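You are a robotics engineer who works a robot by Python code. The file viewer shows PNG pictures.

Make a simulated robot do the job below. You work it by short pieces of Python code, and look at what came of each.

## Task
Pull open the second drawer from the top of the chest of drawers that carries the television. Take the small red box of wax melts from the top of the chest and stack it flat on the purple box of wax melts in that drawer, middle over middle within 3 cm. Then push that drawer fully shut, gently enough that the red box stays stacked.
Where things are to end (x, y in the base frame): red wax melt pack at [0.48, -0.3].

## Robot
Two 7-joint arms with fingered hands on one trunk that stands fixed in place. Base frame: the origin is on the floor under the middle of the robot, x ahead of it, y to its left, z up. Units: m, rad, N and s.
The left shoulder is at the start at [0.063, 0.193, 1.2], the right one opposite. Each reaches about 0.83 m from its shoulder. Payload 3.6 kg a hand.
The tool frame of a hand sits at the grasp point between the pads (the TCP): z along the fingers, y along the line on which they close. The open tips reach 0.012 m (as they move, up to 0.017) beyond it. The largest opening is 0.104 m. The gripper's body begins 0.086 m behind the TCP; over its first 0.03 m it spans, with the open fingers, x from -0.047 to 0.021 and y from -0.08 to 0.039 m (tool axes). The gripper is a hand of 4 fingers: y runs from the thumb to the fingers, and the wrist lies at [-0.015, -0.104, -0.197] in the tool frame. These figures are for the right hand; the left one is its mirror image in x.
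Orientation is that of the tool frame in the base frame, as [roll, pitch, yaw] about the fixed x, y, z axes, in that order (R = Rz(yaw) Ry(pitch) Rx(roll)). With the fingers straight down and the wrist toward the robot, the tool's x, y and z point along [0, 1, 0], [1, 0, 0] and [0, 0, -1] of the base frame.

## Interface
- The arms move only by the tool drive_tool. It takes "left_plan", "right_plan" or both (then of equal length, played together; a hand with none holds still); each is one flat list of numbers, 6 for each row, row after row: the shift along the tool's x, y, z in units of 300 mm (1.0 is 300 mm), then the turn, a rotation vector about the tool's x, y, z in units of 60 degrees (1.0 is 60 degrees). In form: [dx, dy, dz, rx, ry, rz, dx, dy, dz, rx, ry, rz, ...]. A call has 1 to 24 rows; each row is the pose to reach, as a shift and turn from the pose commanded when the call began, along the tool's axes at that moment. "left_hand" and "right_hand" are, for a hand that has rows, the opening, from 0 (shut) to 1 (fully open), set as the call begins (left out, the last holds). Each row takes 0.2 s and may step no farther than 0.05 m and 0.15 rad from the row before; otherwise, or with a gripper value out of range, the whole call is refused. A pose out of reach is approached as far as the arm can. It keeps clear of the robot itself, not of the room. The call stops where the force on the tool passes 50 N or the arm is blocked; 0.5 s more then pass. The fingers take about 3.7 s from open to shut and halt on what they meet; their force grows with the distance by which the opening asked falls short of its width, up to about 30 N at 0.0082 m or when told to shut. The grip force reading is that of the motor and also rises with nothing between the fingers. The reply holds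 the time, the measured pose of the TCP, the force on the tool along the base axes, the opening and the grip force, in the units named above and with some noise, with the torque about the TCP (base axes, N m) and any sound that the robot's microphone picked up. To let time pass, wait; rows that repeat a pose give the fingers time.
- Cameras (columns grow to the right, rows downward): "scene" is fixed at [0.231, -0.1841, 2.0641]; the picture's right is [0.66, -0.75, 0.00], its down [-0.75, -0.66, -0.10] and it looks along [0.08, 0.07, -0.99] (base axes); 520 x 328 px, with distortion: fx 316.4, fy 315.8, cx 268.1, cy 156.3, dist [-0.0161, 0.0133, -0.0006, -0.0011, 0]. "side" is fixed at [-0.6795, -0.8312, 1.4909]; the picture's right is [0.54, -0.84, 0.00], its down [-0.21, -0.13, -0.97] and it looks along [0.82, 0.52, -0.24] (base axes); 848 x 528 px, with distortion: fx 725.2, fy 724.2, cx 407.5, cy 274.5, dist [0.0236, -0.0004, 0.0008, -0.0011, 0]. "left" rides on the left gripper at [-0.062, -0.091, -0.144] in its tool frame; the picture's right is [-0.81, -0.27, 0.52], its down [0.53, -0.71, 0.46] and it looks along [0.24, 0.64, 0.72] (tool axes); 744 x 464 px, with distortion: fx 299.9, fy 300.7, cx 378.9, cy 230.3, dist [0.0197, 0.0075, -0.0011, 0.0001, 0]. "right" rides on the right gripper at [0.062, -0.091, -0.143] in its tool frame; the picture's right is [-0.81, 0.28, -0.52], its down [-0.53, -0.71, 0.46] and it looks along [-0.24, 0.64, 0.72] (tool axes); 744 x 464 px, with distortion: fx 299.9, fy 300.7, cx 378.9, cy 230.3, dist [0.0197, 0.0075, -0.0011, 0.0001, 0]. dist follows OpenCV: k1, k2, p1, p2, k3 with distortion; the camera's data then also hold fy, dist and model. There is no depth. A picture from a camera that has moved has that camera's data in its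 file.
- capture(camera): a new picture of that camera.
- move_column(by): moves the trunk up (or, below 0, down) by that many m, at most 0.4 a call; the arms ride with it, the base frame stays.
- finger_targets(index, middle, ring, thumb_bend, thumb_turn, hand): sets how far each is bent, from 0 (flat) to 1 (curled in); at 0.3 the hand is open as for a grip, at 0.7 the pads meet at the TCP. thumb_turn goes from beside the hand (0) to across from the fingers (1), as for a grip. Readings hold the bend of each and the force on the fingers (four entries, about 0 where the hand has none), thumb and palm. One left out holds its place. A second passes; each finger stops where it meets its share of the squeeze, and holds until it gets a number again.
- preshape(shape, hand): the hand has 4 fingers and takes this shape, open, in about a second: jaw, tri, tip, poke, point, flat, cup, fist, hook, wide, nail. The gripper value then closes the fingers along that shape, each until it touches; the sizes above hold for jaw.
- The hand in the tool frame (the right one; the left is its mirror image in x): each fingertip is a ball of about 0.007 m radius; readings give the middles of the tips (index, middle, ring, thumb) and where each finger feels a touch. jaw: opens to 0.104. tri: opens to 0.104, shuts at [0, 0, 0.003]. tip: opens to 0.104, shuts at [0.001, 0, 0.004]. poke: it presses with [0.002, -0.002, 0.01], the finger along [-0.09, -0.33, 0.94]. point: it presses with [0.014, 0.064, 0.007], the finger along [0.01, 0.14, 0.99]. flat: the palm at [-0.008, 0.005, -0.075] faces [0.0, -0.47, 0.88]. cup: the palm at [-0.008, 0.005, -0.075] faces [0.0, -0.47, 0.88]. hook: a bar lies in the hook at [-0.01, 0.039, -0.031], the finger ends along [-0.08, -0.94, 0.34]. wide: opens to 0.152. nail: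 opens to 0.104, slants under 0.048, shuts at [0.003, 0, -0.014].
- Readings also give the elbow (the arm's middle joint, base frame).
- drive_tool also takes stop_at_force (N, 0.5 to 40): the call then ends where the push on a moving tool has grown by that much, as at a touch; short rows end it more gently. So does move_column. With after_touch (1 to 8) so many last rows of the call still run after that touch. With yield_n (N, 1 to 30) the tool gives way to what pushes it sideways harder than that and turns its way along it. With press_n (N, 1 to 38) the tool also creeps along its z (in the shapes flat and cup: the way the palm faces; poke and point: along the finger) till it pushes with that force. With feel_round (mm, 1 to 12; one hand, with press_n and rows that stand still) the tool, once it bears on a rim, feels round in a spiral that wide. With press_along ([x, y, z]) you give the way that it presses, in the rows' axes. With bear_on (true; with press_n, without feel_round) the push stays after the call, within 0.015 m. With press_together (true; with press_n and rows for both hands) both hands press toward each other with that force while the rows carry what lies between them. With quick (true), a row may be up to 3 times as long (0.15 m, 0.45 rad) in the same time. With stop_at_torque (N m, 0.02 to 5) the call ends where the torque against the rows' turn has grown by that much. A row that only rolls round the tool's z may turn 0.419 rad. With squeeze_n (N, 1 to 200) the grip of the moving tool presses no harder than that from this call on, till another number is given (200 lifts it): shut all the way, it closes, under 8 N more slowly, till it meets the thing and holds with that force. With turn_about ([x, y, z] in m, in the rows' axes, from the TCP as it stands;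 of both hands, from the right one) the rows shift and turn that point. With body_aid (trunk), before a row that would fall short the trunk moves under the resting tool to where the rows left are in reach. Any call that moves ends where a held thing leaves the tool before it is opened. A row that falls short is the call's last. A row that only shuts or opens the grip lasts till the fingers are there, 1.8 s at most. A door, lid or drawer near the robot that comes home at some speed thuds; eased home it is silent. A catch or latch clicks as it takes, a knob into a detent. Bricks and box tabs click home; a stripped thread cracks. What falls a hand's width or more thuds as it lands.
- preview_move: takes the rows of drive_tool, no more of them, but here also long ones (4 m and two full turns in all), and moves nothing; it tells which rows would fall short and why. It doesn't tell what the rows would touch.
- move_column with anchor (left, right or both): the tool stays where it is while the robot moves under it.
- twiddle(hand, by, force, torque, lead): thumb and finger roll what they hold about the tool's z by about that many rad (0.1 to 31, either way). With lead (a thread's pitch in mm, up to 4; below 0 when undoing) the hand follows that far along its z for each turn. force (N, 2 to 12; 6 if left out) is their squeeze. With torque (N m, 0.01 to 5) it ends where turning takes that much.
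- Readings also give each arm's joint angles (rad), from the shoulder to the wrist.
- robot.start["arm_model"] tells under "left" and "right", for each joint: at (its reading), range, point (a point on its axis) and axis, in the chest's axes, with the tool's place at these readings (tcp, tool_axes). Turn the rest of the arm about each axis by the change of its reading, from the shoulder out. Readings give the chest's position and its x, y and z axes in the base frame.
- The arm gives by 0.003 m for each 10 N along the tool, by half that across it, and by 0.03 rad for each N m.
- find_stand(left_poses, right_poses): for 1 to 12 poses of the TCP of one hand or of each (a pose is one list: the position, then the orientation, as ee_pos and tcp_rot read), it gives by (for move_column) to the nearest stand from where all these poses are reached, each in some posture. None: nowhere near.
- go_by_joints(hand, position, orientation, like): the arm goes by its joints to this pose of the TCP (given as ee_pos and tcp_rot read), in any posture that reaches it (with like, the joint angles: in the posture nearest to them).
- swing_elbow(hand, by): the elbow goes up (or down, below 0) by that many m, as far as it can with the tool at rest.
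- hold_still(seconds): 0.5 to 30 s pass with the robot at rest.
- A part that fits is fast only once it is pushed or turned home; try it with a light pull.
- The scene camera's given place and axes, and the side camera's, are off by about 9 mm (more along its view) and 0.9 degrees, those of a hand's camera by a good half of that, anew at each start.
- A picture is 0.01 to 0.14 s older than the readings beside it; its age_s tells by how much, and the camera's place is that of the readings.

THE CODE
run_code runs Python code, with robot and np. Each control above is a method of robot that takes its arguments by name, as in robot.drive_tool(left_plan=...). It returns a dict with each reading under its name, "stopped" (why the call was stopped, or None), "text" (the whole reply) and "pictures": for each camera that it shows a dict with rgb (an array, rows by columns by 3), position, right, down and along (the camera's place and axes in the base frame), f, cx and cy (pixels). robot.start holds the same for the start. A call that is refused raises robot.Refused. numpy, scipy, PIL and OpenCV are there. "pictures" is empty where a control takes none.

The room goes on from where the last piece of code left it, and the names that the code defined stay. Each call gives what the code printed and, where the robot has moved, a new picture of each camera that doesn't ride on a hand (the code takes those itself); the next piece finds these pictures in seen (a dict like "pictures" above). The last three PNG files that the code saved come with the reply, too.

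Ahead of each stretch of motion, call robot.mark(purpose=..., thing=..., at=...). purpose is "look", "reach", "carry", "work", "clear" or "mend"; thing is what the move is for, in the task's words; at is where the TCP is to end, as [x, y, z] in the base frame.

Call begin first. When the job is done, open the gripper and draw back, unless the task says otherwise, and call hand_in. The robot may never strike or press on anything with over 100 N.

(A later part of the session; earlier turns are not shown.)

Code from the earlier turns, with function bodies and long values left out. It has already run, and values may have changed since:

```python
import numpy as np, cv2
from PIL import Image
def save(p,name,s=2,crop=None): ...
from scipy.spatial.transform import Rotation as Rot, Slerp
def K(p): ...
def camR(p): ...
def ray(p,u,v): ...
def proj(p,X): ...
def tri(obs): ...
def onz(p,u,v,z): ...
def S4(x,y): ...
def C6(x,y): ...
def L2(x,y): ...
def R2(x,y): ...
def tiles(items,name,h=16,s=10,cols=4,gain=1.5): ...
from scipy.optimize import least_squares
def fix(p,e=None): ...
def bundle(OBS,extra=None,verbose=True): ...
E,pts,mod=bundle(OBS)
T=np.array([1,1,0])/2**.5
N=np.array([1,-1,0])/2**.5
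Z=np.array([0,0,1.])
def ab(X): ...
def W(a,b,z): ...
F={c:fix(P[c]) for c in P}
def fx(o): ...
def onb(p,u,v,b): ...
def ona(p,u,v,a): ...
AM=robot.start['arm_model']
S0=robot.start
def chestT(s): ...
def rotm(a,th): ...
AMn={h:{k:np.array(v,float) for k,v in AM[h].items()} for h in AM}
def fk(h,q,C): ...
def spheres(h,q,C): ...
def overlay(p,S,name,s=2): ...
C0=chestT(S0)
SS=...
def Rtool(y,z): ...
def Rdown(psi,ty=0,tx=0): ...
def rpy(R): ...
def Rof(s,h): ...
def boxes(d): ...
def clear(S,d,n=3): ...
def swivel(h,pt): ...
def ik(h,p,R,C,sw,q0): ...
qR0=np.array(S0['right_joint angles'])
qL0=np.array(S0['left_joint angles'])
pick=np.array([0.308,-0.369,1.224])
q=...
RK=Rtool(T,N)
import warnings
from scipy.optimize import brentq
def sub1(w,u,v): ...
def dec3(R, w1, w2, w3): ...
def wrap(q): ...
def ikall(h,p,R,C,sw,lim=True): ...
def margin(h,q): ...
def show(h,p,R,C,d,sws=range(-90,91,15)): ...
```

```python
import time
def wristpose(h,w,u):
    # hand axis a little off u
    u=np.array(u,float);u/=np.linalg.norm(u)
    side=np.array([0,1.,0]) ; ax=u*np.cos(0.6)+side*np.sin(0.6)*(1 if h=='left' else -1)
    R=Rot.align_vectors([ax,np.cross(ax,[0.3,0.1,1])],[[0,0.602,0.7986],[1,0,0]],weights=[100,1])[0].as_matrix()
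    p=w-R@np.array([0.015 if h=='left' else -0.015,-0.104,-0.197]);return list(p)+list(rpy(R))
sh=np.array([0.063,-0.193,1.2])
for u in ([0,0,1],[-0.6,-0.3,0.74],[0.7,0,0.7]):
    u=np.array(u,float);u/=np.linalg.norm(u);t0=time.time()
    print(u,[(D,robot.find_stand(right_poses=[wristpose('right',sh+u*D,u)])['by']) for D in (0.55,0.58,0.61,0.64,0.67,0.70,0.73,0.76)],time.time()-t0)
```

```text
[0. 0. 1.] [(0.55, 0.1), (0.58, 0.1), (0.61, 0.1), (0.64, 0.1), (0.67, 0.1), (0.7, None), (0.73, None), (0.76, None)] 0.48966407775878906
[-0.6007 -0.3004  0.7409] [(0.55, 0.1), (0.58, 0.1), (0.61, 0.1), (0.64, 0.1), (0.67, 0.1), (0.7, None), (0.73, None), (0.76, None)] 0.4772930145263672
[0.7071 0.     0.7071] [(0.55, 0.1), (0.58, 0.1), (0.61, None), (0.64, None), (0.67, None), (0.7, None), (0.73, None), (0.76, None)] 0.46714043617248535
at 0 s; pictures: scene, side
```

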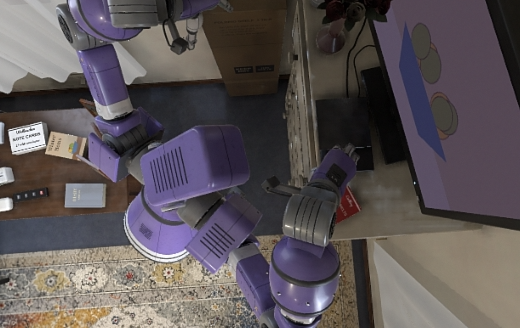

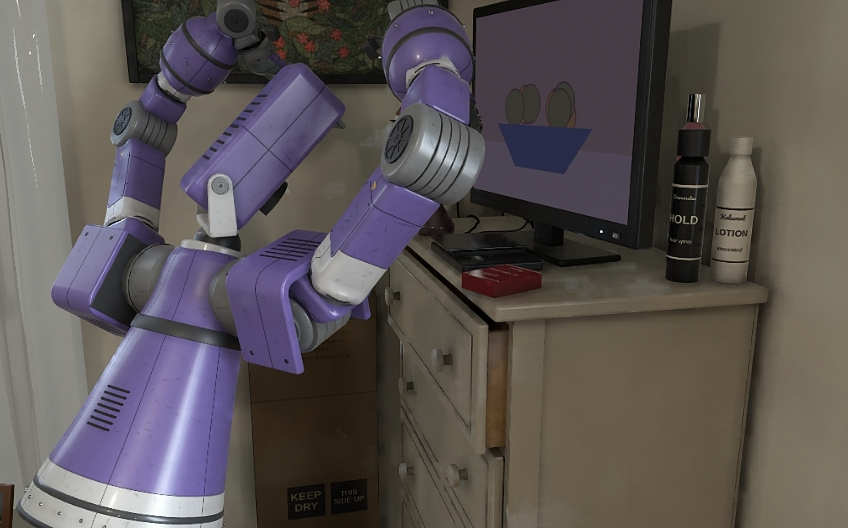

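```python
def bound(u,ok,lo=0.4,hi=0.85):
    for i in range(8):
        D=(lo+hi)/2
        b=robot.find_stand(right_poses=[wristpose('right',sh+u*D,u)])['by']
        if ok(b): lo=D;bb=b
        else: hi=D
    return lo,locals().get('bb')
B=[]
for u in ([0,-.1,1],[-0.6,-0.3,0.74],[0.5,-.1,0.86],[0.3,-0.1,0.95],[-0.3,-0.3,0.9],[-0.7,-0.6,0.4],[0,-0.6,0.8],[-0.7,-0.7,0.1],[0.7,-0.1,0.7],[1,-0.1,0],[0.7,-0.1,-0.7]):
    u=np.array(u,float);u/=np.linalg.norm(u);D,b=bound(u,lambda b:b is not None,hi=1.1);print(u,D,b,bound(u,lambda b:b==0));B.append((sh+u*D,b))
X=np.array([x for x,b in B if b is not None and b>0.09])
s=least_squares(lambda v:np.linalg.norm(X-[v[0],-0.193,v[1]],axis=1)-v[2],[0,1.3,0.6]);print(s.x,s.fun)
```

```text
[ 0.     -0.0995  0.995 ] 0.6761718749999999 0.1 (0.4861328125, 0.0)
[-0.6007 -0.3004  0.7409] 0.684375 0.1 (0.4861328125, 0.0)
[ 0.5001 -0.1     0.8602] 0.626953125 0.1 (0.4861328125, 0.0)
[ 0.2996 -0.0999  0.9488] 0.6515625 0.1 (0.4861328125, 0.0)
[-0.3015 -0.3015  0.9045] 0.684375 0.1 (0.4861328125, 0.0)
[-0.6965 -0.597   0.398 ] 0.64609375 0.1 (0.4861328125, 0.0)
[ 0.  -0.6  0.8] 0.6515625 0.1 (0.4861328125, 0.0)
[-0.7035 -0.7035  0.1005] 0.6105468749999998 0.1 (0.4861328125, 0.0)
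[ 0.7035 -0.1005  0.7035] 0.5968749999999999 0.1 (0.4861328125, 0.0)
[ 0.995  -0.0995  0.    ] 0.58046875 -0.1 (0.4861328125, 0.0)
[ 0.7035 -0.1005 -0.7035] 0.8785156250000001 -0.4 (0.487890625, 0.0)
[0.0072 1.3084 0.5714] [-0.0003  0.0008 -0.0005  0.0005 -0.0005 -0.0002 -0.0001 -0.0001  0.0003]
at 0 s; pictures: scene, side
```

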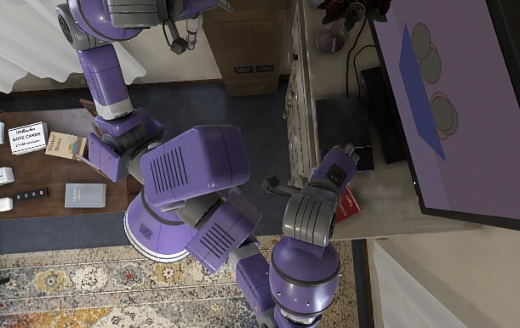

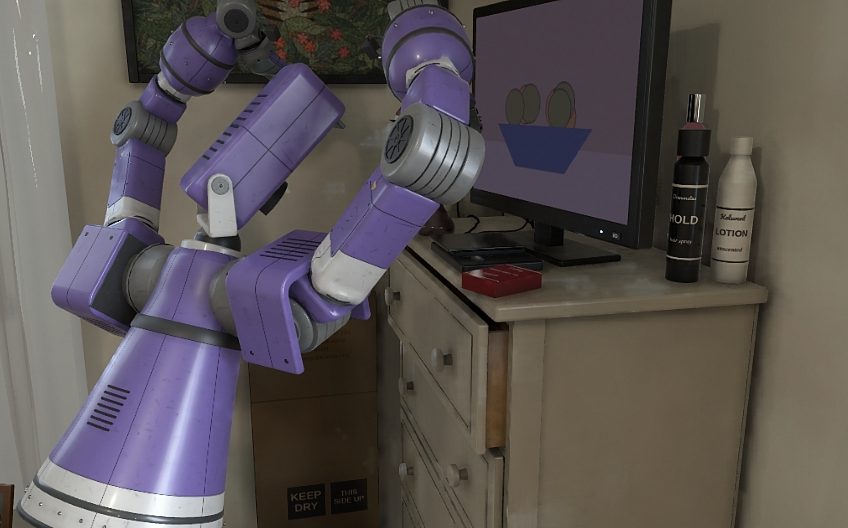

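```python
def mkC(x,z,tilt):
    M=np.eye(4);M[:3,:3]=Rot.from_euler('y',tilt).as_matrix();M[:3,3]=np.array([x,0,z])-M[:3,0]*0.02;return M
C1=mkC(0.007,1.306,0.30)
for d in (0.24,0.27,0.30):
  for ty in (0,-12,12):
    res=[]
    for psi in range(10,91,10):
        best=None
        for sw in range(-60,31,10):
            qs=ikall('right',W(0.127,0.5515-d,0.812),Rdown(psi,ty),C1,sw)
            if not qs: continue
            c=clear(spheres('right',qs[0],C1),d,2)
            sc=c[0][0]+0.2*c[1][0]
            if best is None or sc>best[0]: best=(sc,psi,sw,c,[q.round(2) for q in qs])
        if best: res.append(best)
    res.sort(key=lambda x:-x[0])
    print('d',d,'ty',ty)
    for r in res[:3]: print('   ',r[1:])
```

```text
d 0.24 ty 0
    (60, -30, [(0.008, 'wrist', 'k1n'), (0.013, 'ball', 'dr1')], [array([ 0.42,  0.82, -0.75,  1.89,  0.91, -0.78, -0.41]), array([ 0.42,  0.82, -0.75,  1.89, -2.23,  0.78,  2.73])])
    (50, -30, [(0.006, 'cam', 'front'), (0.018, 'ball', 'sideN')], [array([ 0.37,  0.82, -0.75,  1.94,  0.7 , -0.76, -0.12])])
    (70, -40, [(-0.002, 'wrist', 'k1n'), (0.007, 'wrist', 'dr1')], [array([ 0.36,  0.7 , -0.57,  1.84,  1.05, -0.97, -0.77]), array([ 0.36,  0.7 , -0.57,  1.84, -2.09,  0.97,  2.37])])
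d 0.24 ty -12
    (70, -30, [(0.017, 'cam', 'front'), (0.018, 'ball', 'sideN')], [array([ 0.36,  0.82, -0.75,  1.95,  0.77, -0.74, -0.57]), array([ 0.36,  0.82, -0.75,  1.95, -2.37,  0.74,  2.57])])
    (80, -30, [(0.011, 'wrist', 'k1n'), (0.015, 'ball', 'dr1')], [array([ 0.4 ,  0.82, -0.75,  1.9 ,  0.99, -0.78, -0.87]), array([ 0.4 ,  0.82, -0.75,  1.9 , -2.16,  0.78,  2.27])])
    (90, -40, [(0.0, 'wrist', 'k1n'), (0.009, 'ball', 'sideN')], [array([ 0.34,  0.71, -0.57,  1.85,  1.11, -0.98, -1.21]), array([ 0.34,  0.71, -0.57,  1.85, -2.03,  0.98,  1.93])])
d 0.24 ty 12
    (30, -30, [(0.01, 'cam', 'front'), (0.015, 'ball', 'sideN')], [array([ 0.33,  0.84, -0.73,  1.93,  0.65, -0.69,  0.3 ]), array([ 0.33,  0.84, -0.73,  1.93, -2.49,  0.69, -2.84])])
    (40, -30, [(0.01, 'ball', 'dr1'), (0.01, 'wrist', 'k1n')], [array([ 0.39,  0.84, -0.74,  1.88,  0.9 , -0.71, -0.02])])
    (20, -20, [(-0.002, 'cam', 'front'), (0.023, 'ball', 'sideN')], [array([ 0.46,  0.92, -0.97,  1.98,  0.32, -0.67,  0.85]), array([ 0.46,  0.92, -0.97,  1.98, -2.82,  0.67, -2.29])])
d 0.27 ty 0
    (60, -20, [(0.022, 'ball', 'dr1'), (0.025, 'cam', 'front')], [array([ 0.54,  0.88, -1.  ,  1.96,  0.77, -0.69, -0.16]), array([ 0.54,  0.88, -1.  ,  1.96, -2.37,  0.69,  2.98])])
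    (70, -30, [(0.017, 'ball', 'sideN'), (0.018, 'wrist', 'k1n')], [array([ 0.43,  0.79, -0.78,  1.91,  0.98, -0.85, -0.58]), array([ 0.43,  0.79, -0.78,  1.91, -2.16,  0.85,  2.56])])
    (50, -20, [(0.006, 'cam', 'front'), (0.025, 'ball', 'sideN')], [array([ 0.5 ,  0.88, -1.  ,  2.  ,  0.53, -0.71,  0.16]), array([ 0.5 ,  0.88, -1.  ,  2.  , -2.61,  0.71, -2.98])])
d 0.27 ty -12
    (80, -20, [(0.024, 'ball', 'dr1'), (0.025, 'ball', 'sideN')], [array([ 0.52,  0.89, -1.  ,  1.97,  0.84, -0.67, -0.62]), array([ 0.52,  0.89, -1.  ,  1.97, -2.3 ,  0.67,  2.52])])
    (70, -10, [(0.017, 'cam', 'front'), (0.025, 'ball', 'dr1')], [array([ 0.7 ,  0.94, -1.27,  2.01,  0.49, -0.59, -0.07])])
    (90, -30, [(0.016, 'ball', 'sideN'), (0.021, 'wrist', 'k1n')], [array([ 0.41,  0.8 , -0.78,  1.92,  1.05, -0.85, -1.04]), array([ 0.41,  0.8 , -0.78,  1.92, -2.09,  0.85,  2.1 ])])
d 0.27 ty 12
    (40, -20, [(0.019, 'ball', 'dr1'), (0.023, 'ball', 'sideN')], [array([ 0.51,  0.91, -0.98,  1.94,  0.72, -0.62,  0.26]), array([ 0.51,  0.91, -0.98,  1.94, -2.42,  0.62, -2.88])])
    (50, -30, [(0.014, 'ball', 'sideN'), (0.018, 'wrist', 'k1n')], [array([ 0.4 ,  0.81, -0.76,  1.89,  0.98, -0.77, -0.21]), array([ 0.4 ,  0.81, -0.76,  1.89, -2.16,  0.77,  2.93])])
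    (30, -20, [(0.01, 'cam', 'front'), (0.022, 'ball', 'sideN')], [array([ 0.46,  0.9 , -0.98,  1.99,  0.45, -0.65,  0.61]), array([ 0.46,  0.9 , -0.98,  1.99, -2.69,  0.65, -2.53])])
d 0.3 ty 0
    (60, -10, [(0.025, 'cam', 'front'), (0.031, 'ball', 'dr1')], [array([ 0.71,  0.91, -1.28,  2.01,  0.57, -0.64,  0.14]), array([ 0.71,  0.91, -1.28,  2.01, -2.57,  0.64, -3.  ])])
    (70, -20, [(0.023, 'ball', 'sideN'), (0.031, 'ball', 'dr1')], [array([ 0.55,  0.85, -1.02,  1.97,  0.86, -0.74, -0.36]), array([ 0.55,  0.85, -1.02,  1.97, -2.28,  0.74,  2.78])])
    (80, -20, [(0.02, 'ball', 'dr1'), (0.021, 'fore', 'k1n')], [array([ 0.6 ,  0.84, -1.03,  1.92,  1.06, -0.79, -0.63]), array([ 0.6 ,  0.84, -1.03,  1.92, -2.09,  0.79,  2.51])])
d 0.3 ty -12
    (80, -10, [(0.031, 'ball', 'sideN'), (0.034, 'ball', 'dr1')], [array([ 0.69,  0.92, -1.28,  2.02,  0.63, -0.6 , -0.31]), array([ 0.69,  0.92, -1.28,  2.02, -2.51,  0.6 ,  2.83])])
    (90, -20, [(0.023, 'ball', 'sideN'), (0.034, 'ball', 'dr1')], [array([ 0.53,  0.86, -1.02,  1.98,  0.94, -0.73, -0.82]), array([ 0.53,  0.86, -1.02,  1.98, -2.2 ,  0.73,  2.32])])
    (70, -10, [(0.017, 'cam', 'front'), (0.029, 'ball', 'sideN')], [array([ 0.66,  0.91, -1.28,  2.06,  0.36, -0.65,  0.03])])
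d 0.3 ty 12
    (40, -10, [(0.024, 'cam', 'front'), (0.029, 'ball', 'dr1')], [array([ 0.68,  0.94, -1.27,  2.  ,  0.48, -0.58,  0.6 ]), array([ 0.68,  0.94, -1.27,  2.  , -2.66,  0.58, -2.54])])
    (50, -20, [(0.02, 'ball', 'sideN'), (0.028, 'ball', 'dr1')], [array([ 0.52,  0.87, -1.01,  1.95,  0.84, -0.66,  0.04])])
    (60, -20, [(0.015, 'ball', 'dr1'), (0.021, 'ball', 'sideN')], [array([ 0.58,  0.86, -1.02,  1.89,  1.06, -0.72, -0.27]), array([ 0.58,  0.86, -1.02,  1.89, -2.08,  0.72,  2.88])])
at 0 s; pictures: none, as the robot has not moved
```

```python
for C,nm in ((C0,'low'),(C1,'up')):
  for psi in (-150,-135,-125,-111):
    print(nm,'place',psi);show('right',W(0.127,0.5515-0.27,0.812),Rdown(psi),C,0.27,range(-15,76,15))
for psi in (69,-111,-21):
    print('pick up',psi);show('right',pick,Rdown(psi),C1,0.27,range(-15,91,15))
```

```text
1.11] [(-0.01, 'elbow', 'k1n'), (-0.01, 'fore', 'k1n')]
   15 [ 1.34  0.33 -1.83  1.47  1.38 -1.7  -2.65] m 0.31 elb [ 0.27 -0.27  1.14] [(-0.021, 'fore', 'k1n'), (-0.014, 'elbow', 'dr1')]
   15 [ 1.34  0.33 -1.83  1.47 -1.76  1.7   0.49] m 0.31 elb [ 0.27 -0.27  1.14] [(-0.021, 'fore', 'k1n'), (-0.014, 'elbow', 'dr1')]
   30 [ 1.5   0.26 -2.08  1.47  1.57 -1.52 -2.64] m 0.37 elb [ 0.29 -0.25  1.18] [(-0.017, 'elbow', 'dr1'), (-0.005, 'elbow', 'top')]
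   30 [ 1.5   0.26 -2.08  1.47 -1.57  1.52  0.51] m 0.49 elb [ 0.29 -0.25  1.18] [(-0.017, 'elbow', 'dr1'), (-0.005, 'elbow', 'top')]
   45 [ 1.64  0.16 -2.31  1.47  1.76 -1.34 -2.65] m 0.26 elb [ 0.31 -0.22  1.22] [(0.002, 'elbow', 'top'), (0.006, 'elbow', 'dr1')]
   45 [ 1.64  0.16 -2.31  1.47 -1.38  1.34  0.49] m 0.26 elb [ 0.31 -0.22  1.22] [(0.002, 'elbow', 'top'), (0.006, 'elbow', 'dr1')]
   60 [ 1.75  0.04 -2.52  1.47  1.97 -1.16 -2.71] m 0.05 elb [ 0.31 -0.19  1.25] [(0.027, 'hbase', 'front'), (0.028, 'elbow', 'top')]
   60 [ 1.75  0.04 -2.52  1.47 -1.17  1.16  0.43] m 0.05 elb [ 0.31 -0.19  1.25] [(0.027, 'hbase', 'front'), (0.028, 'elbow', 'top')]
up place -125
   0 [ 1.14  0.34 -1.57  1.51  1.07 -1.92 -2.83] m 0.08 elb [ 0.23 -0.27  1.1 ] [(-0.007, 'elbow', 'k1n'), (-0.002, 'fore', 'k1n')]
   0 [ 1.14  0.34 -1.57  1.51 -2.07  1.92  0.31] m 0.08 elb [ 0.23 -0.27  1.1 ] [(-0.007, 'elbow', 'k1n'), (-0.002, 'fore', 'k1n')]
   15 [ 1.32  0.32 -1.83  1.51  1.28 -1.75 -2.75] m 0.25 elb [ 0.26 -0.26  1.14] [(-0.015, 'fore', 'k1n'), (-0.01, 'elbow', 'dr1')]
   15 [ 1.32  0.32 -1.83  1.51 -1.86  1.75  0.39] m 0.26 elb [ 0.26 -0.26  1.14] [(-0.015, 'fore', 'k1n'), (-0.01, 'elbow', 'dr1')]
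   30 [ 1.48  0.25 -2.07  1.51  1.47 -1.57 -2.72] m 0.29 elb [ 0.29 -0.25  1.18] [(-0.015, 'elbow', 'dr1'), (-0.002, 'elbow', 'top')]
   30 [ 1.48  0.25 -2.07  1.51 -1.68  1.57  0.42] m 0.44 elb [ 0.29 -0.25  1.18] [(-0.015, 'elbow', 'dr1'), (-0.002, 'elbow', 'top')]
   45 [ 1.63  0.15 -2.3   1.51  1.65 -1.38 -2.71] m 0.27 elb [ 0.3  -0.22  1.21] [(0.005, 'elbow', 'top'), (0.006, 'elbow', 'dr1')]
   45 [ 1.63  0.15 -2.3   1.51 -1.49  1.38  0.43] m 0.27 elb [ 0.3  -0.22  1.21] [(0.005, 'elbow', 'top'), (0.006, 'elbow', 'dr1')]
   60 [ 1.75  0.03 -2.51  1.51  1.84 -1.2  -2.75] m 0.06 elb [ 0.31 -0.18  1.24] [(0.015, 'hbase', 'front'), (0.025, 'wrist', 'front')]
   60 [ 1.75  0.03 -2.51  1.51 -1.3   1.2   0.39] m 0.06 elb [ 0.31 -0.18  1.24] [(0.015, 'hbase', 'front'), (0.025, 'wrist', 'front')]
up place -111
   0 [ 1.1   0.34 -1.57  1.58  0.91 -1.98 -3.01] m -0.01 elb [ 0.22 -0.27  1.09] [(-0.001, 'elbow', 'k1n'), (0.0, 'hbase', 'front')]
   0 [ 1.1   0.34 -1.57  1.58 -2.23  1.98  0.13] m 0.03 elb [ 0.22 -0.27  1.09] [(-0.001, 'elbow', 'k1n'), (0.0, 'hbase', 'front')]
   15 [ 1.29  0.32 -1.82  1.58  1.12 -1.82 -2.9 ] m 0.1 elb [ 0.26 -0.26  1.13] [(-0.012, 'elbow', 'k1n'), (-0.007, 'fore', 'k1n')]
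   15 [ 1.29  0.32 -1.82  1.58 -2.02  1.82  0.24] m 0.19 elb [ 0.26 -0.26  1.13] [(-0.012, 'elbow', 'k1n'), (-0.007, 'fore', 'k1n')]
   30 [ 1.46  0.25 -2.06  1.58  1.31 -1.64 -2.84] m 0.17 elb [ 0.28 -0.25  1.17] [(-0.013, 'elbow', 'dr1'), (0.0, 'hbase', 'front')]
   30 [ 1.46  0.25 -2.06  1.58 -1.83  1.64  0.3 ] m 0.37 elb [ 0.28 -0.25  1.17] [(-0.013, 'elbow', 'dr1'), (0.0, 'hbase', 'front')]
   45 [ 1.61  0.15 -2.29  1.58  1.49 -1.45 -2.8 ] m 0.2 elb [ 0.3  -0.22  1.21] [(0.0, 'hbase', 'front'), (0.004, 'elbow', 'dr1')]
   45 [ 1.61  0.15 -2.29  1.58 -1.65  1.45  0.34] m 0.28 elb [ 0.3  -0.22  1.21] [(0.0, 'hbase', 'front'), (0.004, 'elbow', 'dr1')]
   60 [ 1.73  0.02 -2.49  1.58  1.67 -1.26 -2.81] m 0.08 elb [ 0.31 -0.18  1.24] [(0.0, 'hbase', 'front'), (0.011, 'wrist', 'front')]
   60 [ 1.73  0.02 -2.49  1.58 -1.48  1.26  0.34] m 0.08 elb [ 0.31 -0.18  1.24] [(0.0, 'hbase', 'front'), (0.011, 'wrist', 'front')]
pick up 69
   -15 [ 0.52  1.37  0.34  1.84  2.04 -1.74 -0.76] m 0.27 elb [ 0.05 -0.5   1.26] [(0.055, 'palm', 'top'), (0.08, 'palm', 'body')]
   -15 [ 0.52  1.37  0.34  1.84 -1.1   1.74  2.38] m 0.27 elb [ 0.05 -0.5   1.26] [(0.055, 'palm', 'top'), (0.08, 'palm', 'body')]
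   0 [-0.88  1.52  1.57  1.84  2.18 -1.55 -0.87] m 0.28 elb [ 0.02 -0.51  1.31] [(0.055, 'palm', 'top'), (0.08, 'palm', 'body')]
   0 [-0.88  1.52  1.57  1.84 -0.96  1.55  2.27] m 0.28 elb [ 0.02 -0.51  1.31] [(0.055, 'palm', 'top'), (0.08, 'palm', 'body')]
   0 [ 2.26  1.62 -1.57  1.84  2.18 -1.55 -0.87] m 0.45 elb [ 0.02 -0.51  1.31] [(0.055, 'palm', 'top'), (0.08, 'palm', 'body')]
   0 [ 2.26  1.62 -1.57  1.84 -0.96  1.55  2.27] m 0.45 elb [ 0.02 -0.51  1.31] [(0.055, 'palm', 'top'), (0.08, 'palm', 'body')]
   15 [ 0.86  1.77 -0.34  1.84  2.34 -1.39 -1.01] m 0.52 elb [ 0.   -0.5   1.37] [(0.055, 'palm', 'top'), (0.08, 'palm', 'body')]
   15 [ 0.86  1.77 -0.34  1.84 -0.8   1.39  2.13] m 0.62 elb [ 0.   -0.5   1.37] [(0.055, 'palm', 'top'), (0.08, 'palm', 'body')]
   30 [ 0.65  1.96 -0.3   1.84  2.53 -1.25 -1.18] m 0.33 elb [-0.   -0.48  1.42] [(0.055, 'palm', 'top'), (0.08, 'palm', 'body')]
   30 [ 0.65  1.96 -0.3   1.84 -0.61  1.25  1.96] m 0.6 elb [-0.   -0.48  1.42] [(0.055, 'palm', 'top'), (0.08, 'palm', 'body')]
   45 [ 0.51  2.15 -0.35  1.84  2.76 -1.15 -1.38] m 0.1 elb [-0.   -0.46  1.47] [(0.055, 'palm', 'top'), (0.08, 'palm', 'body')]
   45 [ 0.51  2.15 -0.35  1.84 -0.38  1.15  1.76] m 0.41 elb [-0.   -0.46  1.47] [(0.055, 'palm', 'top'), (0.08, 'palm', 'body')]
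   60 [ 0.39  2.34 -0.42  1.84 -0.13  1.09  1.53] m 0.22 elb [ 0.02 -0.42  1.52] [(0.055, 'palm', 'top'), (0.08, 'palm', 'body')]
   75 [ 0.27  2.52 -0.51  1.84  0.13  1.09  1.29] m 0.05 elb [ 0.04 -0.39  1.55] [(0.055, 'palm', 'top'), (0.08, 'palm', 'body')]
pick up -111
   30 [-0.11  2.18  0.54  2.09  1.79 -1.93  2.66] m 0.08 elb [ 0.11 -0.44  1.47] [(0.055, 'palm', 'top'), (0.08, 'palm', 'body')]
   30 [-0.11  2.18  0.54  2.09 -1.35  1.93 -0.48] m 0.08 elb [ 0.11 -0.44  1.47] [(0.055, 'palm', 'top'), (0.08, 'palm', 'body')]
   45 [ 0.03  2.38  0.29  2.09  1.9  -1.7   2.6 ] m 0.19 elb [ 0.1  -0.4   1.52] [(0.055, 'palm', 'top'), (0.08, 'palm', 'body')]
   45 [ 0.03  2.38  0.29  2.09 -1.25  1.7  -0.54] m 0.19 elb [ 0.1  -0.4   1.52] [(0.055, 'palm', 'top'), (0.08, 'palm', 'body')]
pick up -21
   -15 [ 0.37  1.31  0.59  2.39  1.26 -1.88  0.92] m 0.12 elb [ 0.04 -0.5   1.24] [(0.055, 'palm', 'top'), (0.08, 'palm', 'body')]
   -15 [ 0.37  1.31  0.59  2.39 -1.88  1.88 -2.22] m 0.12 elb [ 0.04 -0.5   1.24] [(0.055, 'palm', 'top'), (0.08, 'palm', 'body')]
   0 [-0.74  1.44  1.57  2.39  1.35 -1.64  0.99] m 0.12 elb [-0.   -0.51  1.3 ] [(0.055, 'palm', 'top'), (0.08, 'palm', 'body')]
   0 [-0.74  1.44  1.57  2.39 -1.79  1.64 -2.16] m 0.12 elb [-0.   -0.51  1.3 ] [(0.055, 'palm', 'top'), (0.08, 'palm', 'body')]
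   0 [ 2.4   1.7  -1.57  2.39  1.35 -1.64  0.99] m 0.12 elb [-0.   -0.51  1.3 ] [(0.055, 'palm', 'top'), (0.08, 'palm', 'body')]
   0 [ 2.4   1.7  -1.57  2.39 -1.79  1.64 -2.16] m 0.12 elb [-0.   -0.51  1.3 ] [(0.055, 'palm', 'top'), (0.08, 'palm', 'body')]
   15 [ 1.28  1.83 -0.59  2.39  1.42 -1.4   1.03] m 0.12 elb [-0.03 -0.5   1.36] [(0.055, 'palm', 'top'), (0.08, 'palm', 'body')]
   15 [ 1.28  1.83 -0.59  2.39 -1.72  1.4  -2.11] m 0.12 elb [-0.03 -0.5   1.36] [(0.055, 'palm', 'top'), (0.08, 'palm', 'body')]
   30 [ 0.97  2.04 -0.41  2.39  1.49 -1.15  1.06] m 0.12 elb [-0.05 -0.48  1.43] [(0.055, 'palm', 'top'), (0.08, 'palm', 'body')]
   30 [ 0.97  2.04 -0.41  2.39 -1.65  1.15 -2.08] m 0.12 elb [-0.05 -0.48  1.43] [(0.055, 'palm', 'top'), (0.08, 'palm', 'body')]
   45 [ 0.8   2.26 -0.38  2.39  1.56 -0.9   1.08] m 0.12 elb [-0.06 -0.44  1.49] [(0.055, 'palm', 'top'), (0.08, 'palm', 'body')]
   45 [ 0.8   2.26 -0.38  2.39 -1.58  0.9  -2.07] m 0.12 elb [-0.06 -0.44  1.49] [(0.055, 'palm', 'top'), (0.08, 'palm', 'body')]
   60 [ 0.68  2.48 -0.41  2.39  1.64 -0.65  1.06] m 0.09 elb [-0.06 -0.39  1.54] [(0.055, 'palm', 'top'), (0.08, 'palm', 'body')]
   60 [ 0.68  2.48 -0.41  2.39 -1.5   0.65 -2.08] m 0.09 elb [-0.06 -0.39  1.54] [(0.055, 'palm', 'top'), (0.08, 'palm', 'body')]
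at 0 s; pictures: none, as the robot has not moved
```

```python
from scipy.interpolate import CubicSpline, PchipInterpolator
ST=dict(S0)
def upd(r):
    ST.update({k:v for k,v in r.items() if k not in('pictures',)});return r
def pose(h): return np.array(ST[h+'_ee_pos']),Rof(ST,h)
def ease(n,a=0.25,b=0.3):
    x=(np.arange(n)+0.5)/n
    v=np.minimum(1,np.minimum(x/a if a else 1,(1-x)/b if b else 1));return np.cumsum(v*np.ones(n))/np.sum(v*np.ones(n))
def path(p0,R0,pts,R1,n,rs=(0,1),a=0.25,b=0.3):
    Q=np.array([p0]+list(pts));s=np.r_[0,np.cumsum(np.linalg.norm(np.diff(Q,axis=0),axis=1))];s/=s[-1]
    Qa=np.array([ab(x) for x in Q]);f=PchipInterpolator(s,Qa)
    rv=Rot.from_matrix(R0.T@R1).as_rotvec()
    return [(W(*f(u)),R0@Rot.from_rotvec(rv*np.clip((u-rs[0])/(rs[1]-rs[0]),0,1)).as_matrix()) for u in ease(n,a,b)]
def rows(p0,R0,ps):
    out=[];pp,RR=p0,R0;ms=mr=0
    for p,R in ps:
        ms=max(ms,np.linalg.norm(p-pp));mr=max(mr,Rot.from_matrix(RR.T@R).magnitude());pp,RR=p,R
        out+=list(R0.T@(p-p0)/0.3)+list(Rot.from_matrix(R0.T@R).as_rotvec()/np.radians(60))
    print('rows',len(ps),'max step',round(ms,4),round(mr,3))
    return [float(x) for x in out]
def simik(h,q,C,ps,d,pr=True):
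    q=np.array(q,float);lo,hi=AMn[h]['range'].T
    for i,(p,R) in enumerate(ps):
        for it in range(30):
            pp,RR,pt,ax=fk(h,q,C);e=np.r_[p-pp,Rot.from_matrix(R@RR.T).as_rotvec()*0.3]
            J=np.vstack([np.cross(ax,pp-pt).T,ax.T*0.3])
            q=np.clip(q+0.4*J.T@np.linalg.solve(J@J.T+1e-4*np.eye(6),e),lo,hi)
        if pr: print(i,ab(p).round(3),q.round(2),round(np.linalg.norm(e),3),'sw',round(swivel(h,pt)),clear(spheres(h,q,C)+tips(h,p,R),d,1))
    return q
def tips(h,p,R,g=0.059):
    sg=1 if h=='right' else -1
    return [('tip',p+R@(np.array(v)*[sg,1,1]),0.011) for v in ([0.006,g,0.003],[-0.028,g,0],[0,-g,0.002])]
def RKn(rho,tilt=0):
    r=np.radians(rho);t=np.radians(tilt);z=N*np.cos(t)-Z*np.sin(t);return Rtool(T*np.cos(r)+np.cross(T,z)*np.sin(r),z)
def rep(h):
    p,R=pose(h);C=chestT(ST);q=ST[h+'_joint angles']
    print(h,'stopped',ST['stopped'],'t',ST['t'],'ab',ab(p),'F(a,b,z)',ab(np.array(ST[h+'_contact_force'])).round(1),'tq',ST[h+'_wrist_torque'],'gap',ST[h+'_finger_gap'],'grip',ST[h+'_grasp_force'])
    print('  q',q,'sw',round(swivel(h,fk(h,q,C)[2])),'chest',ST['chest position'],'tilt',round(float(np.arcsin(C[0,2])),3),'ff',ST[h+'_finger forces'],'tips',ST[h+'_fingertips'])
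RK=RKn(45);print(RK)
p0,R0=pose('left')
ps=path(p0,R0,[W(0.425,0.215,1.16),W(0.443,0.27,0.93),W(0.4455,0.365,0.858)],RK,24,rs=(0,0.97),a=0.2,b=0.25)
pl=rows(p0,R0,ps)
simik('left',qL0,C0,ps,0)
print(robot.preview_move(left_plan=pl))
```

```text
[[-0.5     0.5     0.7071]
 [-0.5     0.5    -0.7071]
 [-0.7071 -0.7071  0.    ]]
rows 24 max step 0.0365 0.116
0 [0.374 0.193 1.431] [ 2.91  0.56 -1.29  1.43  1.74 -2.    0.95] 0.0 sw -14 [(0.16, 'tip', 'roses')]
1 [0.377 0.193 1.421] [ 2.89  0.6  -1.28  1.48  1.75 -1.98  1.  ] 0.0 sw -14 [(0.161, 'tip', 'roses')]
2 [0.381 0.194 1.403] [ 2.85  0.65 -1.28  1.57  1.76 -1.94  1.08] 0.0 sw -13 [(0.162, 'tip', 'roses')]
3 [0.387 0.194 1.379] [ 2.81  0.73 -1.28  1.68  1.76 -1.89  1.19] 0.0 sw -12 [(0.163, 'tip', 'roses')]
4 [0.394 0.196 1.347] [ 2.74  0.82 -1.28  1.81  1.75 -1.81  1.32] 0.0 sw -11 [(0.164, 'tip', 'roses')]
5 [0.401 0.198 1.314] [ 2.67  0.91 -1.29  1.93  1.73 -1.72  1.45] 0.0 sw -10 [(0.164, 'tip', 'roses')]
6 [0.407 0.201 1.28 ] [ 2.6   1.   -1.31  2.05  1.69 -1.62  1.57] 0.0 sw -8 [(0.164, 'tip', 'roses')]
7 [0.413 0.205 1.247] [ 2.53  1.08 -1.33  2.15  1.63 -1.52  1.68] 0.0 sw -6 [(0.164, 'tip', 'roses')]
8 [0.418 0.209 1.213] [ 2.45  1.16 -1.36  2.25  1.55 -1.41  1.8 ] 0.0 sw -5 [(0.163, 'tip', 'roses')]
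9 [0.423 0.213 1.18 ] [ 2.36  1.23 -1.4   2.32  1.44 -1.29  1.93] 0.0 sw -3 [(0.162, 'tip', 'k1f')]
10 [0.426 0.217 1.146] [ 2.27  1.29 -1.45  2.39  1.31 -1.18  2.06] 0.0 sw -2 [(0.148, 'tip', 'k1f')]
11 [0.43  0.222 1.111] [ 2.17  1.33 -1.51  2.43  1.13 -1.07  2.22] 0.0 sw -1 [(0.14, 'tip', 'k1f')]
12 [0.433 0.227 1.075] [ 2.05  1.35 -1.58  2.45  0.92 -0.96  2.41] 0.0 sw 0 [(0.137, 'tip', 'card')]
13 [0.436 0.234 1.04 ] [ 1.92  1.33 -1.63  2.44  0.68 -0.88  2.62] 0.0 sw 1 [(0.132, 'palm', 'card')]
14 [0.439 0.242 1.005] [ 1.78  1.3  -1.66  2.41  0.43 -0.82  2.85] 0.0 sw 1 [(0.131, 'tip', 'card')]
15 [0.441 0.252 0.973] [ 1.53  1.24 -1.54  2.35  0.22 -0.81  3.  ] 0.011 sw -1 [(0.13, 'tip', 'card')]
16 [0.442 0.263 0.943] [ 1.1   1.14 -1.17  2.27  0.11 -0.8   3.  ] 0.016 sw -9 [(0.129, 'tip', 'card')]
17 [0.444 0.278 0.918] [ 0.81  0.99 -0.91  2.19  0.04 -0.79  3.  ] 0.003 sw -20 [(0.13, 'tip', 'card')]
18 [0.444 0.299 0.898] [ 0.71  0.82 -0.8   2.09 -0.03 -0.76  3.  ] 0.0 sw -28 [(0.115, 'tip', 'dr1')]
19 [0.445 0.321 0.882] [ 0.66  0.69 -0.75  1.99 -0.08 -0.73  3.  ] 0.0 sw -35 [(0.098, 'tip', 'dr1')]
20 [0.445 0.34  0.871] [ 0.64  0.57 -0.71  1.9  -0.12 -0.7   3.  ] 0.0 sw -40 [(0.086, 'tip', 'dr1')]
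21 [0.445 0.354 0.864] [ 0.65  0.51 -0.7   1.84 -0.15 -0.68  3.  ] 0.0 sw -42 [(0.079, 'tip', 'dr1')]
22 [0.445 0.362 0.859] [ 0.67  0.49 -0.71  1.81 -0.15 -0.67  3.  ] 0.0 sw -42 [(0.076, 'tip', 'dr1')]
23 [0.445 0.365 0.858] [ 0.67  0.48 -0.71  1.8  -0.16 -0.67  3.  ] 0.0 sw -43 [(0.073, 'tip', 'front')]
{'stopped': None, 'text': 'every row is in reach\nleft fingertips at the last pose, as now bent (base frame): [[0.607, 0.087, 0.821], [0.6, 0.078, 0.808], [0.589, 0.073, 0.796], [0.545, 0.026, 0.9]]', 'every row is in reach': '', 'left fingertips at the last pose, as now bent (base frame)': [[0.607, 0.087, 0.821], [0.6, 0.078, 0.808], [0.589, 0.073, 0.796], [0.545, 0.026, 0.9]], 'pictures': {}}
at 0 s; pictures: scene, side
```

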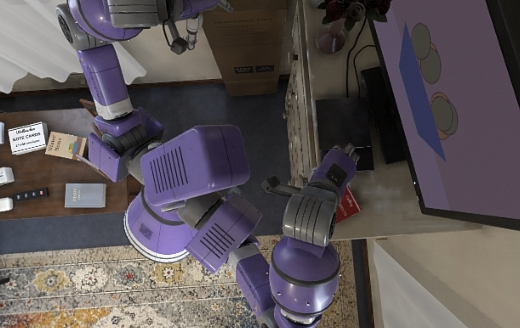

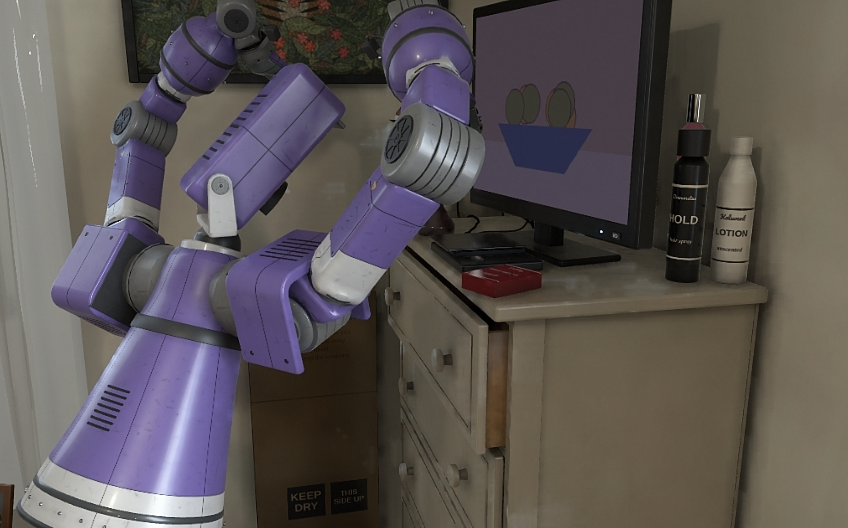

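```python
for rho,tilt in ((45,0),(60,0),(75,0),(90,0),(60,10),(75,10)):
    print('rho',rho,tilt)
    for nm,C,b in (('shut low',C0,0.43),('open low',C0,0.14),('open up',C1,0.14),('shut up',C1,0.43)):
        o=[]
        for sw in (-90,-75,-60,-45,-30,-15):
            for q in ikall('left',W(0.444,b,0.857),RKn(rho,tilt),C,sw,lim=False):
                if q[5]<0 and abs(q[1])<1.57: o.append((sw,round(q[4],1),round(q[5],1),round(q[6]%(2*np.pi),2)));q4=q[3]
        print('  ',nm,round(q4,2),[tuple(map(float,x)) for x in o])
```

```text
rho 45 0
   shut low 1.58 [(-90.0, 0.1, -0.6, 2.0), (-75.0, -0.0, -0.6, 2.33), (-60.0, -0.1, -0.6, 2.66), (-45.0, -0.2, -0.7, 2.98), (-30.0, -0.2, -0.7, 3.28), (-15.0, -0.3, -0.7, 3.56)]
   open low 2.17 [(-90.0, 0.9, -0.7, 1.53), (-75.0, 0.8, -0.5, 1.82), (-60.0, 0.4, -0.4, 2.3), (-45.0, -0.2, -0.3, 3.04), (-30.0, -0.6, -0.4, 3.67), (-15.0, -0.9, -0.6, 4.04)]
   open up 1.65 [(-90.0, 1.2, -0.5, 1.11), (-75.0, 1.2, -0.3, 1.31), (-60.0, 0.9, -0.1, 1.8), (-45.0, -0.8, -0.1, 3.69), (-30.0, -1.2, -0.3, 4.21), (-15.0, -1.2, -0.5, 4.41)]
   shut up 0.82 [(-90.0, 0.6, -0.2, 1.48), (-75.0, 0.1, -0.1, 2.17), (-60.0, -0.4, -0.1, 2.99), (-45.0, -0.7, -0.2, 3.52), (-30.0, -0.8, -0.3, 3.85), (-15.0, -0.8, -0.4, 4.09)]
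rho 60 0
   shut low 1.6 [(-90.0, 0.2, -0.8, 2.13), (-75.0, 0.2, -0.8, 2.39), (-60.0, 0.2, -0.7, 2.66), (-45.0, 0.2, -0.7, 2.95), (-30.0, 0.1, -0.7, 3.25), (-15.0, 0.0, -0.7, 3.56)]
   open low 2.19 [(-90.0, 0.9, -0.9, 1.78), (-75.0, 0.9, -0.7, 1.98), (-60.0, 0.8, -0.5, 2.25), (-45.0, 0.5, -0.4, 2.69), (-30.0, -0.0, -0.3, 3.36), (-15.0, -0.5, -0.4, 4.01)]
   open up 1.69 [(-90.0, 1.1, -0.7, 1.47), (-75.0, 1.1, -0.5, 1.64), (-60.0, 1.0, -0.3, 1.87), (-45.0, 0.7, -0.2, 2.38), (-30.0, -0.5, -0.1, 3.74), (-15.0, -1.0, -0.3, 4.46)]
   shut up 0.87 [(-90.0, 0.6, -0.4, 1.75), (-75.0, 0.5, -0.3, 2.02), (-60.0, 0.4, -0.3, 2.36), (-45.0, 0.3, -0.2, 2.78), (-30.0, 0.0, -0.2, 3.28), (-15.0, -0.2, -0.2, 3.79)]
rho 75 0
   shut low 1.59 [(-90.0, 0.4, -1.0, 2.26), (-75.0, 0.4, -0.9, 2.47), (-60.0, 0.5, -0.8, 2.7), (-45.0, 0.5, -0.8, 2.94), (-30.0, 0.4, -0.7, 3.21), (-15.0, 0.4, -0.6, 3.51)]
   open low 2.17 [(-90.0, 1.0, -1.1, 1.98), (-75.0, 1.0, -0.9, 2.13), (-60.0, 1.0, -0.7, 2.29), (-45.0, 1.0, -0.5, 2.52), (-30.0, 0.7, -0.3, 2.91), (-15.0, 0.0, -0.2, 3.72)]
   open up 1.68 [(-90.0, 1.1, -0.9, 1.71), (-75.0, 1.2, -0.7, 1.83), (-60.0, 1.2, -0.5, 1.96), (-45.0, 1.2, -0.3, 2.12), (-30.0, 1.1, -0.2, 2.43), (-15.0, -0.7, -0.1, 4.36)]
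   shut up 0.86 [(-90.0, 0.7, -0.6, 1.88), (-75.0, 0.8, -0.5, 2.04), (-60.0, 0.8, -0.4, 2.22), (-45.0, 0.9, -0.3, 2.41), (-30.0, 0.9, -0.3, 2.65), (-15.0, 0.8, -0.2, 3.01)]
rho 90 0
   shut low 1.54 [(-90.0, 0.5, -1.1, 2.39), (-75.0, 0.6, -1.0, 2.56), (-60.0, 0.7, -0.9, 2.74), (-45.0, 0.8, -0.8, 2.92), (-30.0, 0.8, -0.6, 3.12), (-15.0, 0.8, -0.5, 3.36)]
   open low 2.12 [(-90.0, 1.1, -1.3, 2.17), (-75.0, 1.2, -1.1, 2.27), (-60.0, 1.3, -0.9, 2.36), (-45.0, 1.3, -0.7, 2.46), (-30.0, 1.3, -0.4, 2.58), (-15.0, 1.2, -0.2, 2.83)]
   open up 1.63 [(-90.0, 1.1, -1.1, 1.89), (-75.0, 1.3, -0.9, 1.98), (-60.0, 1.4, -0.7, 2.04), (-45.0, 1.5, -0.5, 2.08), (-30.0, 1.7, -0.3, 2.06), (-15.0, 2.2, -0.1, 1.73)]
   shut up 0.77 [(-90.0, 0.8, -0.7, 1.97), (-75.0, 1.0, -0.7, 2.06), (-60.0, 1.1, -0.6, 2.15), (-45.0, 1.3, -0.5, 2.22), (-30.0, 1.5, -0.4, 2.25), (-15.0, 1.8, -0.3, 2.22)]
rho 60 10
   shut low 1.63 [(-90.0, 0.1, -1.1, 2.19), (-75.0, 0.1, -1.0, 2.42), (-60.0, 0.2, -1.0, 2.65), (-45.0, 0.2, -1.0, 2.88), (-30.0, 0.3, -0.9, 3.12), (-15.0, 0.3, -0.9, 3.36)]
   open low 2.28 [(-90.0, 0.7, -1.1, 1.9), (-75.0, 0.7, -1.0, 2.12), (-60.0, 0.6, -0.8, 2.37), (-45.0, 0.5, -0.7, 2.67), (-30.0, 0.3, -0.6, 3.05), (-15.0, 0.0, -0.6, 3.49)]
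   open up 1.8 [(-90.0, 0.7, -0.9, 1.71), (-75.0, 0.7, -0.7, 1.93), (-60.0, 0.7, -0.6, 2.21), (-45.0, 0.5, -0.5, 2.57), (-30.0, 0.2, -0.4, 3.06), (-15.0, -0.2, -0.4, 3.64)]
   shut up 0.96 [(-90.0, 0.2, -0.6, 2.05), (-75.0, 0.2, -0.6, 2.27), (-60.0, 0.3, -0.5, 2.5), (-45.0, 0.3, -0.5, 2.74), (-30.0, 0.3, -0.5, 3.0), (-15.0, 0.3, -0.4, 3.27)]
rho 75 10
   shut low 1.6 [(-90.0, 0.2, -1.2, 2.34), (-75.0, 0.3, -1.2, 2.54), (-60.0, 0.4, -1.1, 2.74), (-45.0, 0.5, -1.0, 2.95), (-30.0, 0.5, -0.9, 3.15), (-15.0, 0.6, -0.8, 3.37)]
   open low 2.25 [(-90.0, 0.8, -1.3, 2.1), (-75.0, 0.8, -1.2, 2.28), (-60.0, 0.9, -1.0, 2.46), (-45.0, 0.8, -0.8, 2.67), (-30.0, 0.7, -0.6, 2.93), (-15.0, 0.5, -0.5, 3.31)]
   open up 1.78 [(-90.0, 0.8, -1.1, 1.9), (-75.0, 0.8, -0.9, 2.08), (-60.0, 0.9, -0.7, 2.26), (-45.0, 0.9, -0.6, 2.48), (-30.0, 0.8, -0.4, 2.78), (-15.0, 0.5, -0.3, 3.26)]
   shut up 0.92 [(-90.0, 0.3, -0.8, 2.14), (-75.0, 0.5, -0.7, 2.3), (-60.0, 0.6, -0.7, 2.47), (-45.0, 0.7, -0.6, 2.64), (-30.0, 0.7, -0.5, 2.82), (-15.0, 0.8, -0.4, 3.01)]
at 0 s; pictures: none, as the robot has not moved
```

```python
RK=RKn(68)
def cap(c):
    p=robot.capture(camera=c)['pictures'][c];p['name']=c;return p
p0,R0=pose('left')
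goal=W(0.446,0.365,0.857)
ps=path(p0,R0,[W(0.43,0.22,1.16),W(0.445,0.275,0.93),goal],RK,24,rs=(0,0.97),a=0.2,b=0.25)
pl=rows(p0,R0,ps)
pv=robot.preview_move(left_plan=pl);print(pv['text'])
if 'every row is in reach' in pv['text']:
    robot.mark(purpose='reach',thing='knob of the second drawer from the top',at=[float(x) for x in W(0.446,0.429,0.857)])
    r=upd(robot.drive_tool(left_plan=pl,left_hand=0.72));rep('left');rep('right')
    L1=cap('left');save(L1,'left.png')
    print(Rot.from_matrix(RK.T@pose('left')[1]).as_rotvec())
    print(proj(fix(L1),pts['k2f']),proj(fix(L1),pts['k3f']),proj(fix(L1),pts['k1f']))
```

```text
rows 24 max step 0.0362 0.13
every row is in reach
left fingertips at the last pose, as now bent (base frame): [[0.595, 0.075, 0.805], [0.585, 0.063, 0.798], [0.571, 0.055, 0.791], [0.559, 0.04, 0.912]]
left stopped None t 5.5 ab [0.446  0.365  0.8573] F(a,b,z) [1.3 0.2 0.3] tq [0.02, 0.0, 0.01] gap 0.0767 grip 0.1
  q [0.674, 0.45, -0.567, 1.803, 0.375, -0.771, 2.833] sw -50 chest [0.0452, -0.0001, 1.2067] tilt 0.444 ff [0.0, 0.0, 0.1, 0.0, 0.1, 0.0] tips [[-0.0057, 0.045, 0.0043], [0.0116, 0.0444, 0.0038], [0.0272, 0.0447, 0.0], [0.0003, -0.0449, 0.0032]]
right stopped None t 5.5 ab [0.0526 0.4165 1.3946] F(a,b,z) [-0.3  0.4  0.5] tq [0.02, -0.01, -0.01] gap 0.1038 grip 0.1
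  q [0.665, 2.316, 0.686, 1.73, -0.894, 1.578, -2.573] sw 32 chest [0.0452, -0.0001, 1.2067] tilt 0.444 ff [0.1, 0.0, 0.0, 0.0, 0.1, 0.0] tips [[0.0061, 0.0586, 0.0032], [-0.0116, 0.0593, 0.0038], [-0.0278, 0.059, -0.0003], [0.0001, -0.0592, 0.0019]]
[-0.0034 -0.003  -0.002 ]
[[421.249  320.3958]] [[309.0572 203.2648]] [[2538.9591 2697.2789]]
at 5 s; pictures: scene, side, left.png
```

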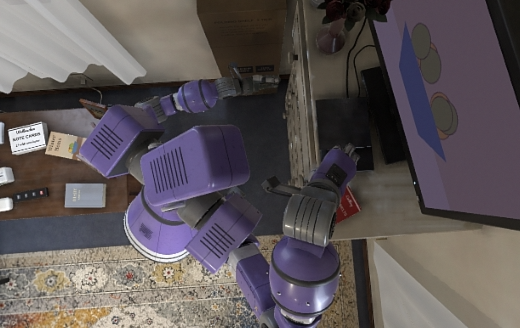

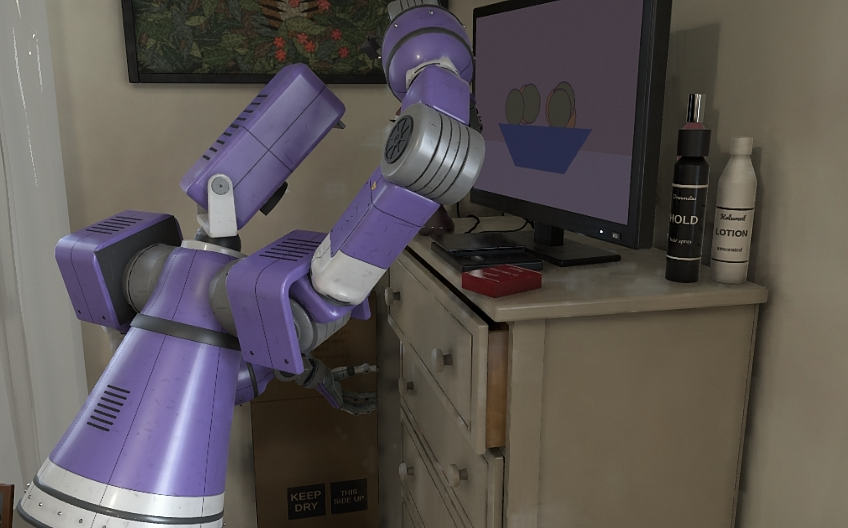

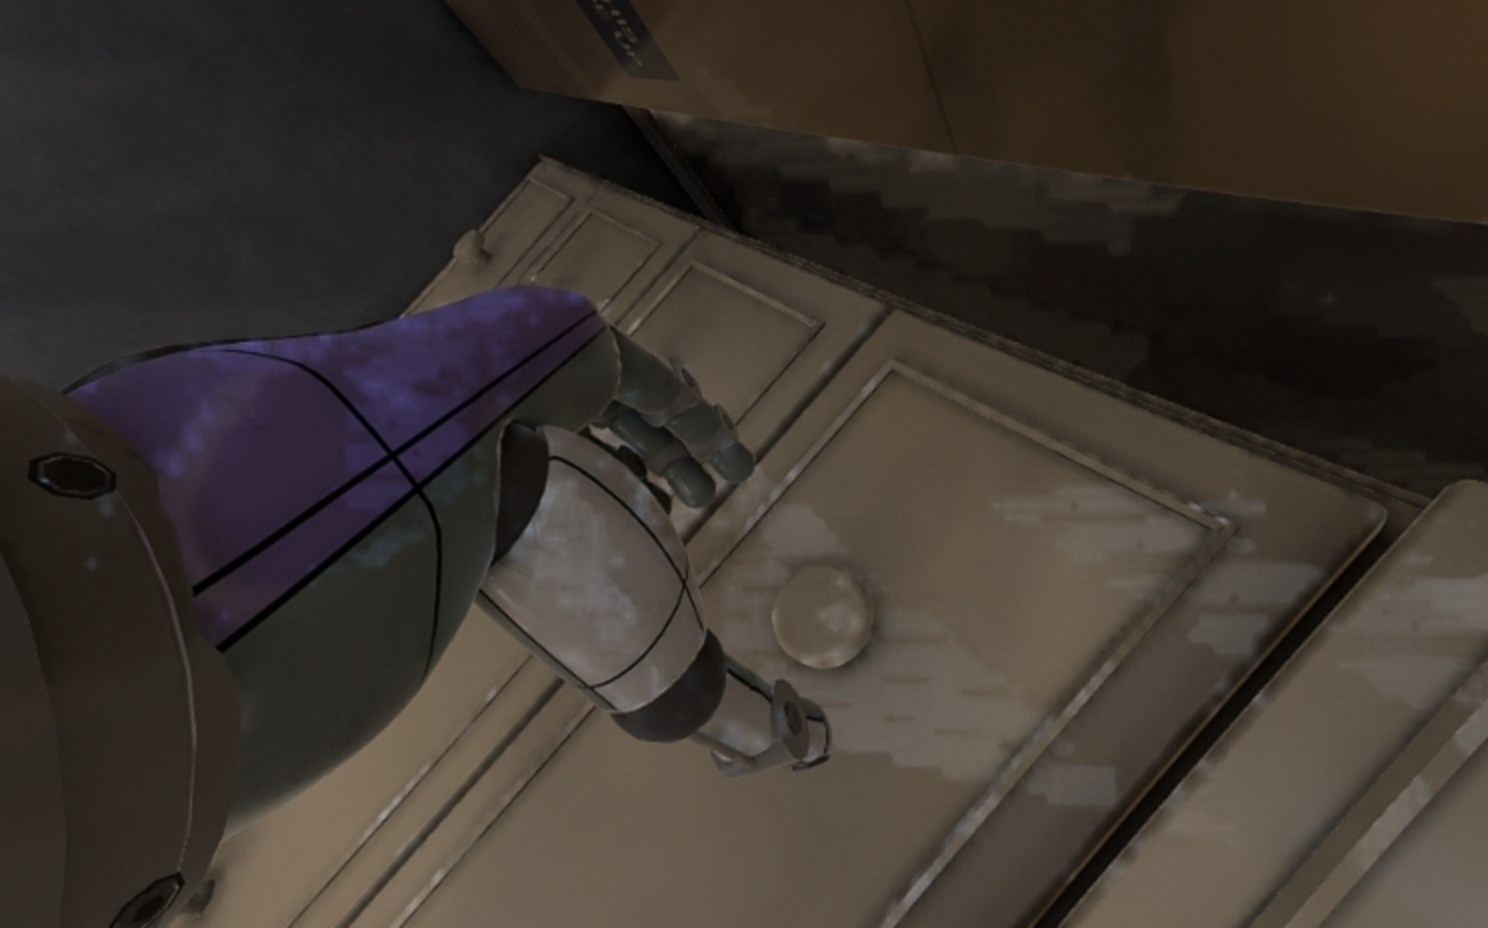

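```python
S1=cap('side');C1p=cap('scene');R1=cap('right')
def tipsW(h):
    p,R=pose(h);return p+np.array(ST[h+'_fingertips'])@R.T
TL1=tipsW('left');TR1=tipsW('right')
def mark(p,X,name,crop,s,gain=1.6,r=0.007):
    im=np.clip(np.asarray(p['rgb']).astype(float)*gain,0,255).astype(np.uint8)[crop[1]:crop[3],crop[0]:crop[2]]
    im=cv2.resize(im,None,fx=s,fy=s,interpolation=cv2.INTER_CUBIC);f=fix(p)
    for x in np.atleast_2d(X):
        uv=(proj(f,x)[0]-crop[:2]+.5)*s-.5;z=(x-f['position'])@f['along']
        if abs(uv).max()<5000:
            cv2.circle(im,(int(round(uv[0])),int(round(uv[1]))),max(1,int(r*p['f']/z*s)),(0,255,0),1)
    Image.fromarray(im).save(name)
mark(S1,list(TL1)+[pts['k2f']],'a.png',(320,350,430,430),12,2)
mark(L1,list(TL1)+[pts['k2f']],'b.png',(300,190,460,400),6)
mark(R1,list(TL1)+[pts['k2f']],'c.png',(100,150,240,280),8)
for p in (S1,L1,R1,C1p): print(p['name'],proj(fix(p),TL1).round(1).tolist())
```

```text
side [[375.6, 399.7], [376.7, 405.0], [376.2, 410.2], [377.9, 372.6]]
left [[373.2, 235.2], [353.1, 248.3], [332.4, 257.0], [408.1, 371.5]]
right [[164.1, 200.5], [165.2, 208.1], [164.3, 215.2], [166.8, 196.0]]
scene [[277.6, 77.3], [277.7, 81.6], [277.1, 85.5], [278.9, 79.9]]
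at 5 s; pictures: a.png, b.png, c.png
```

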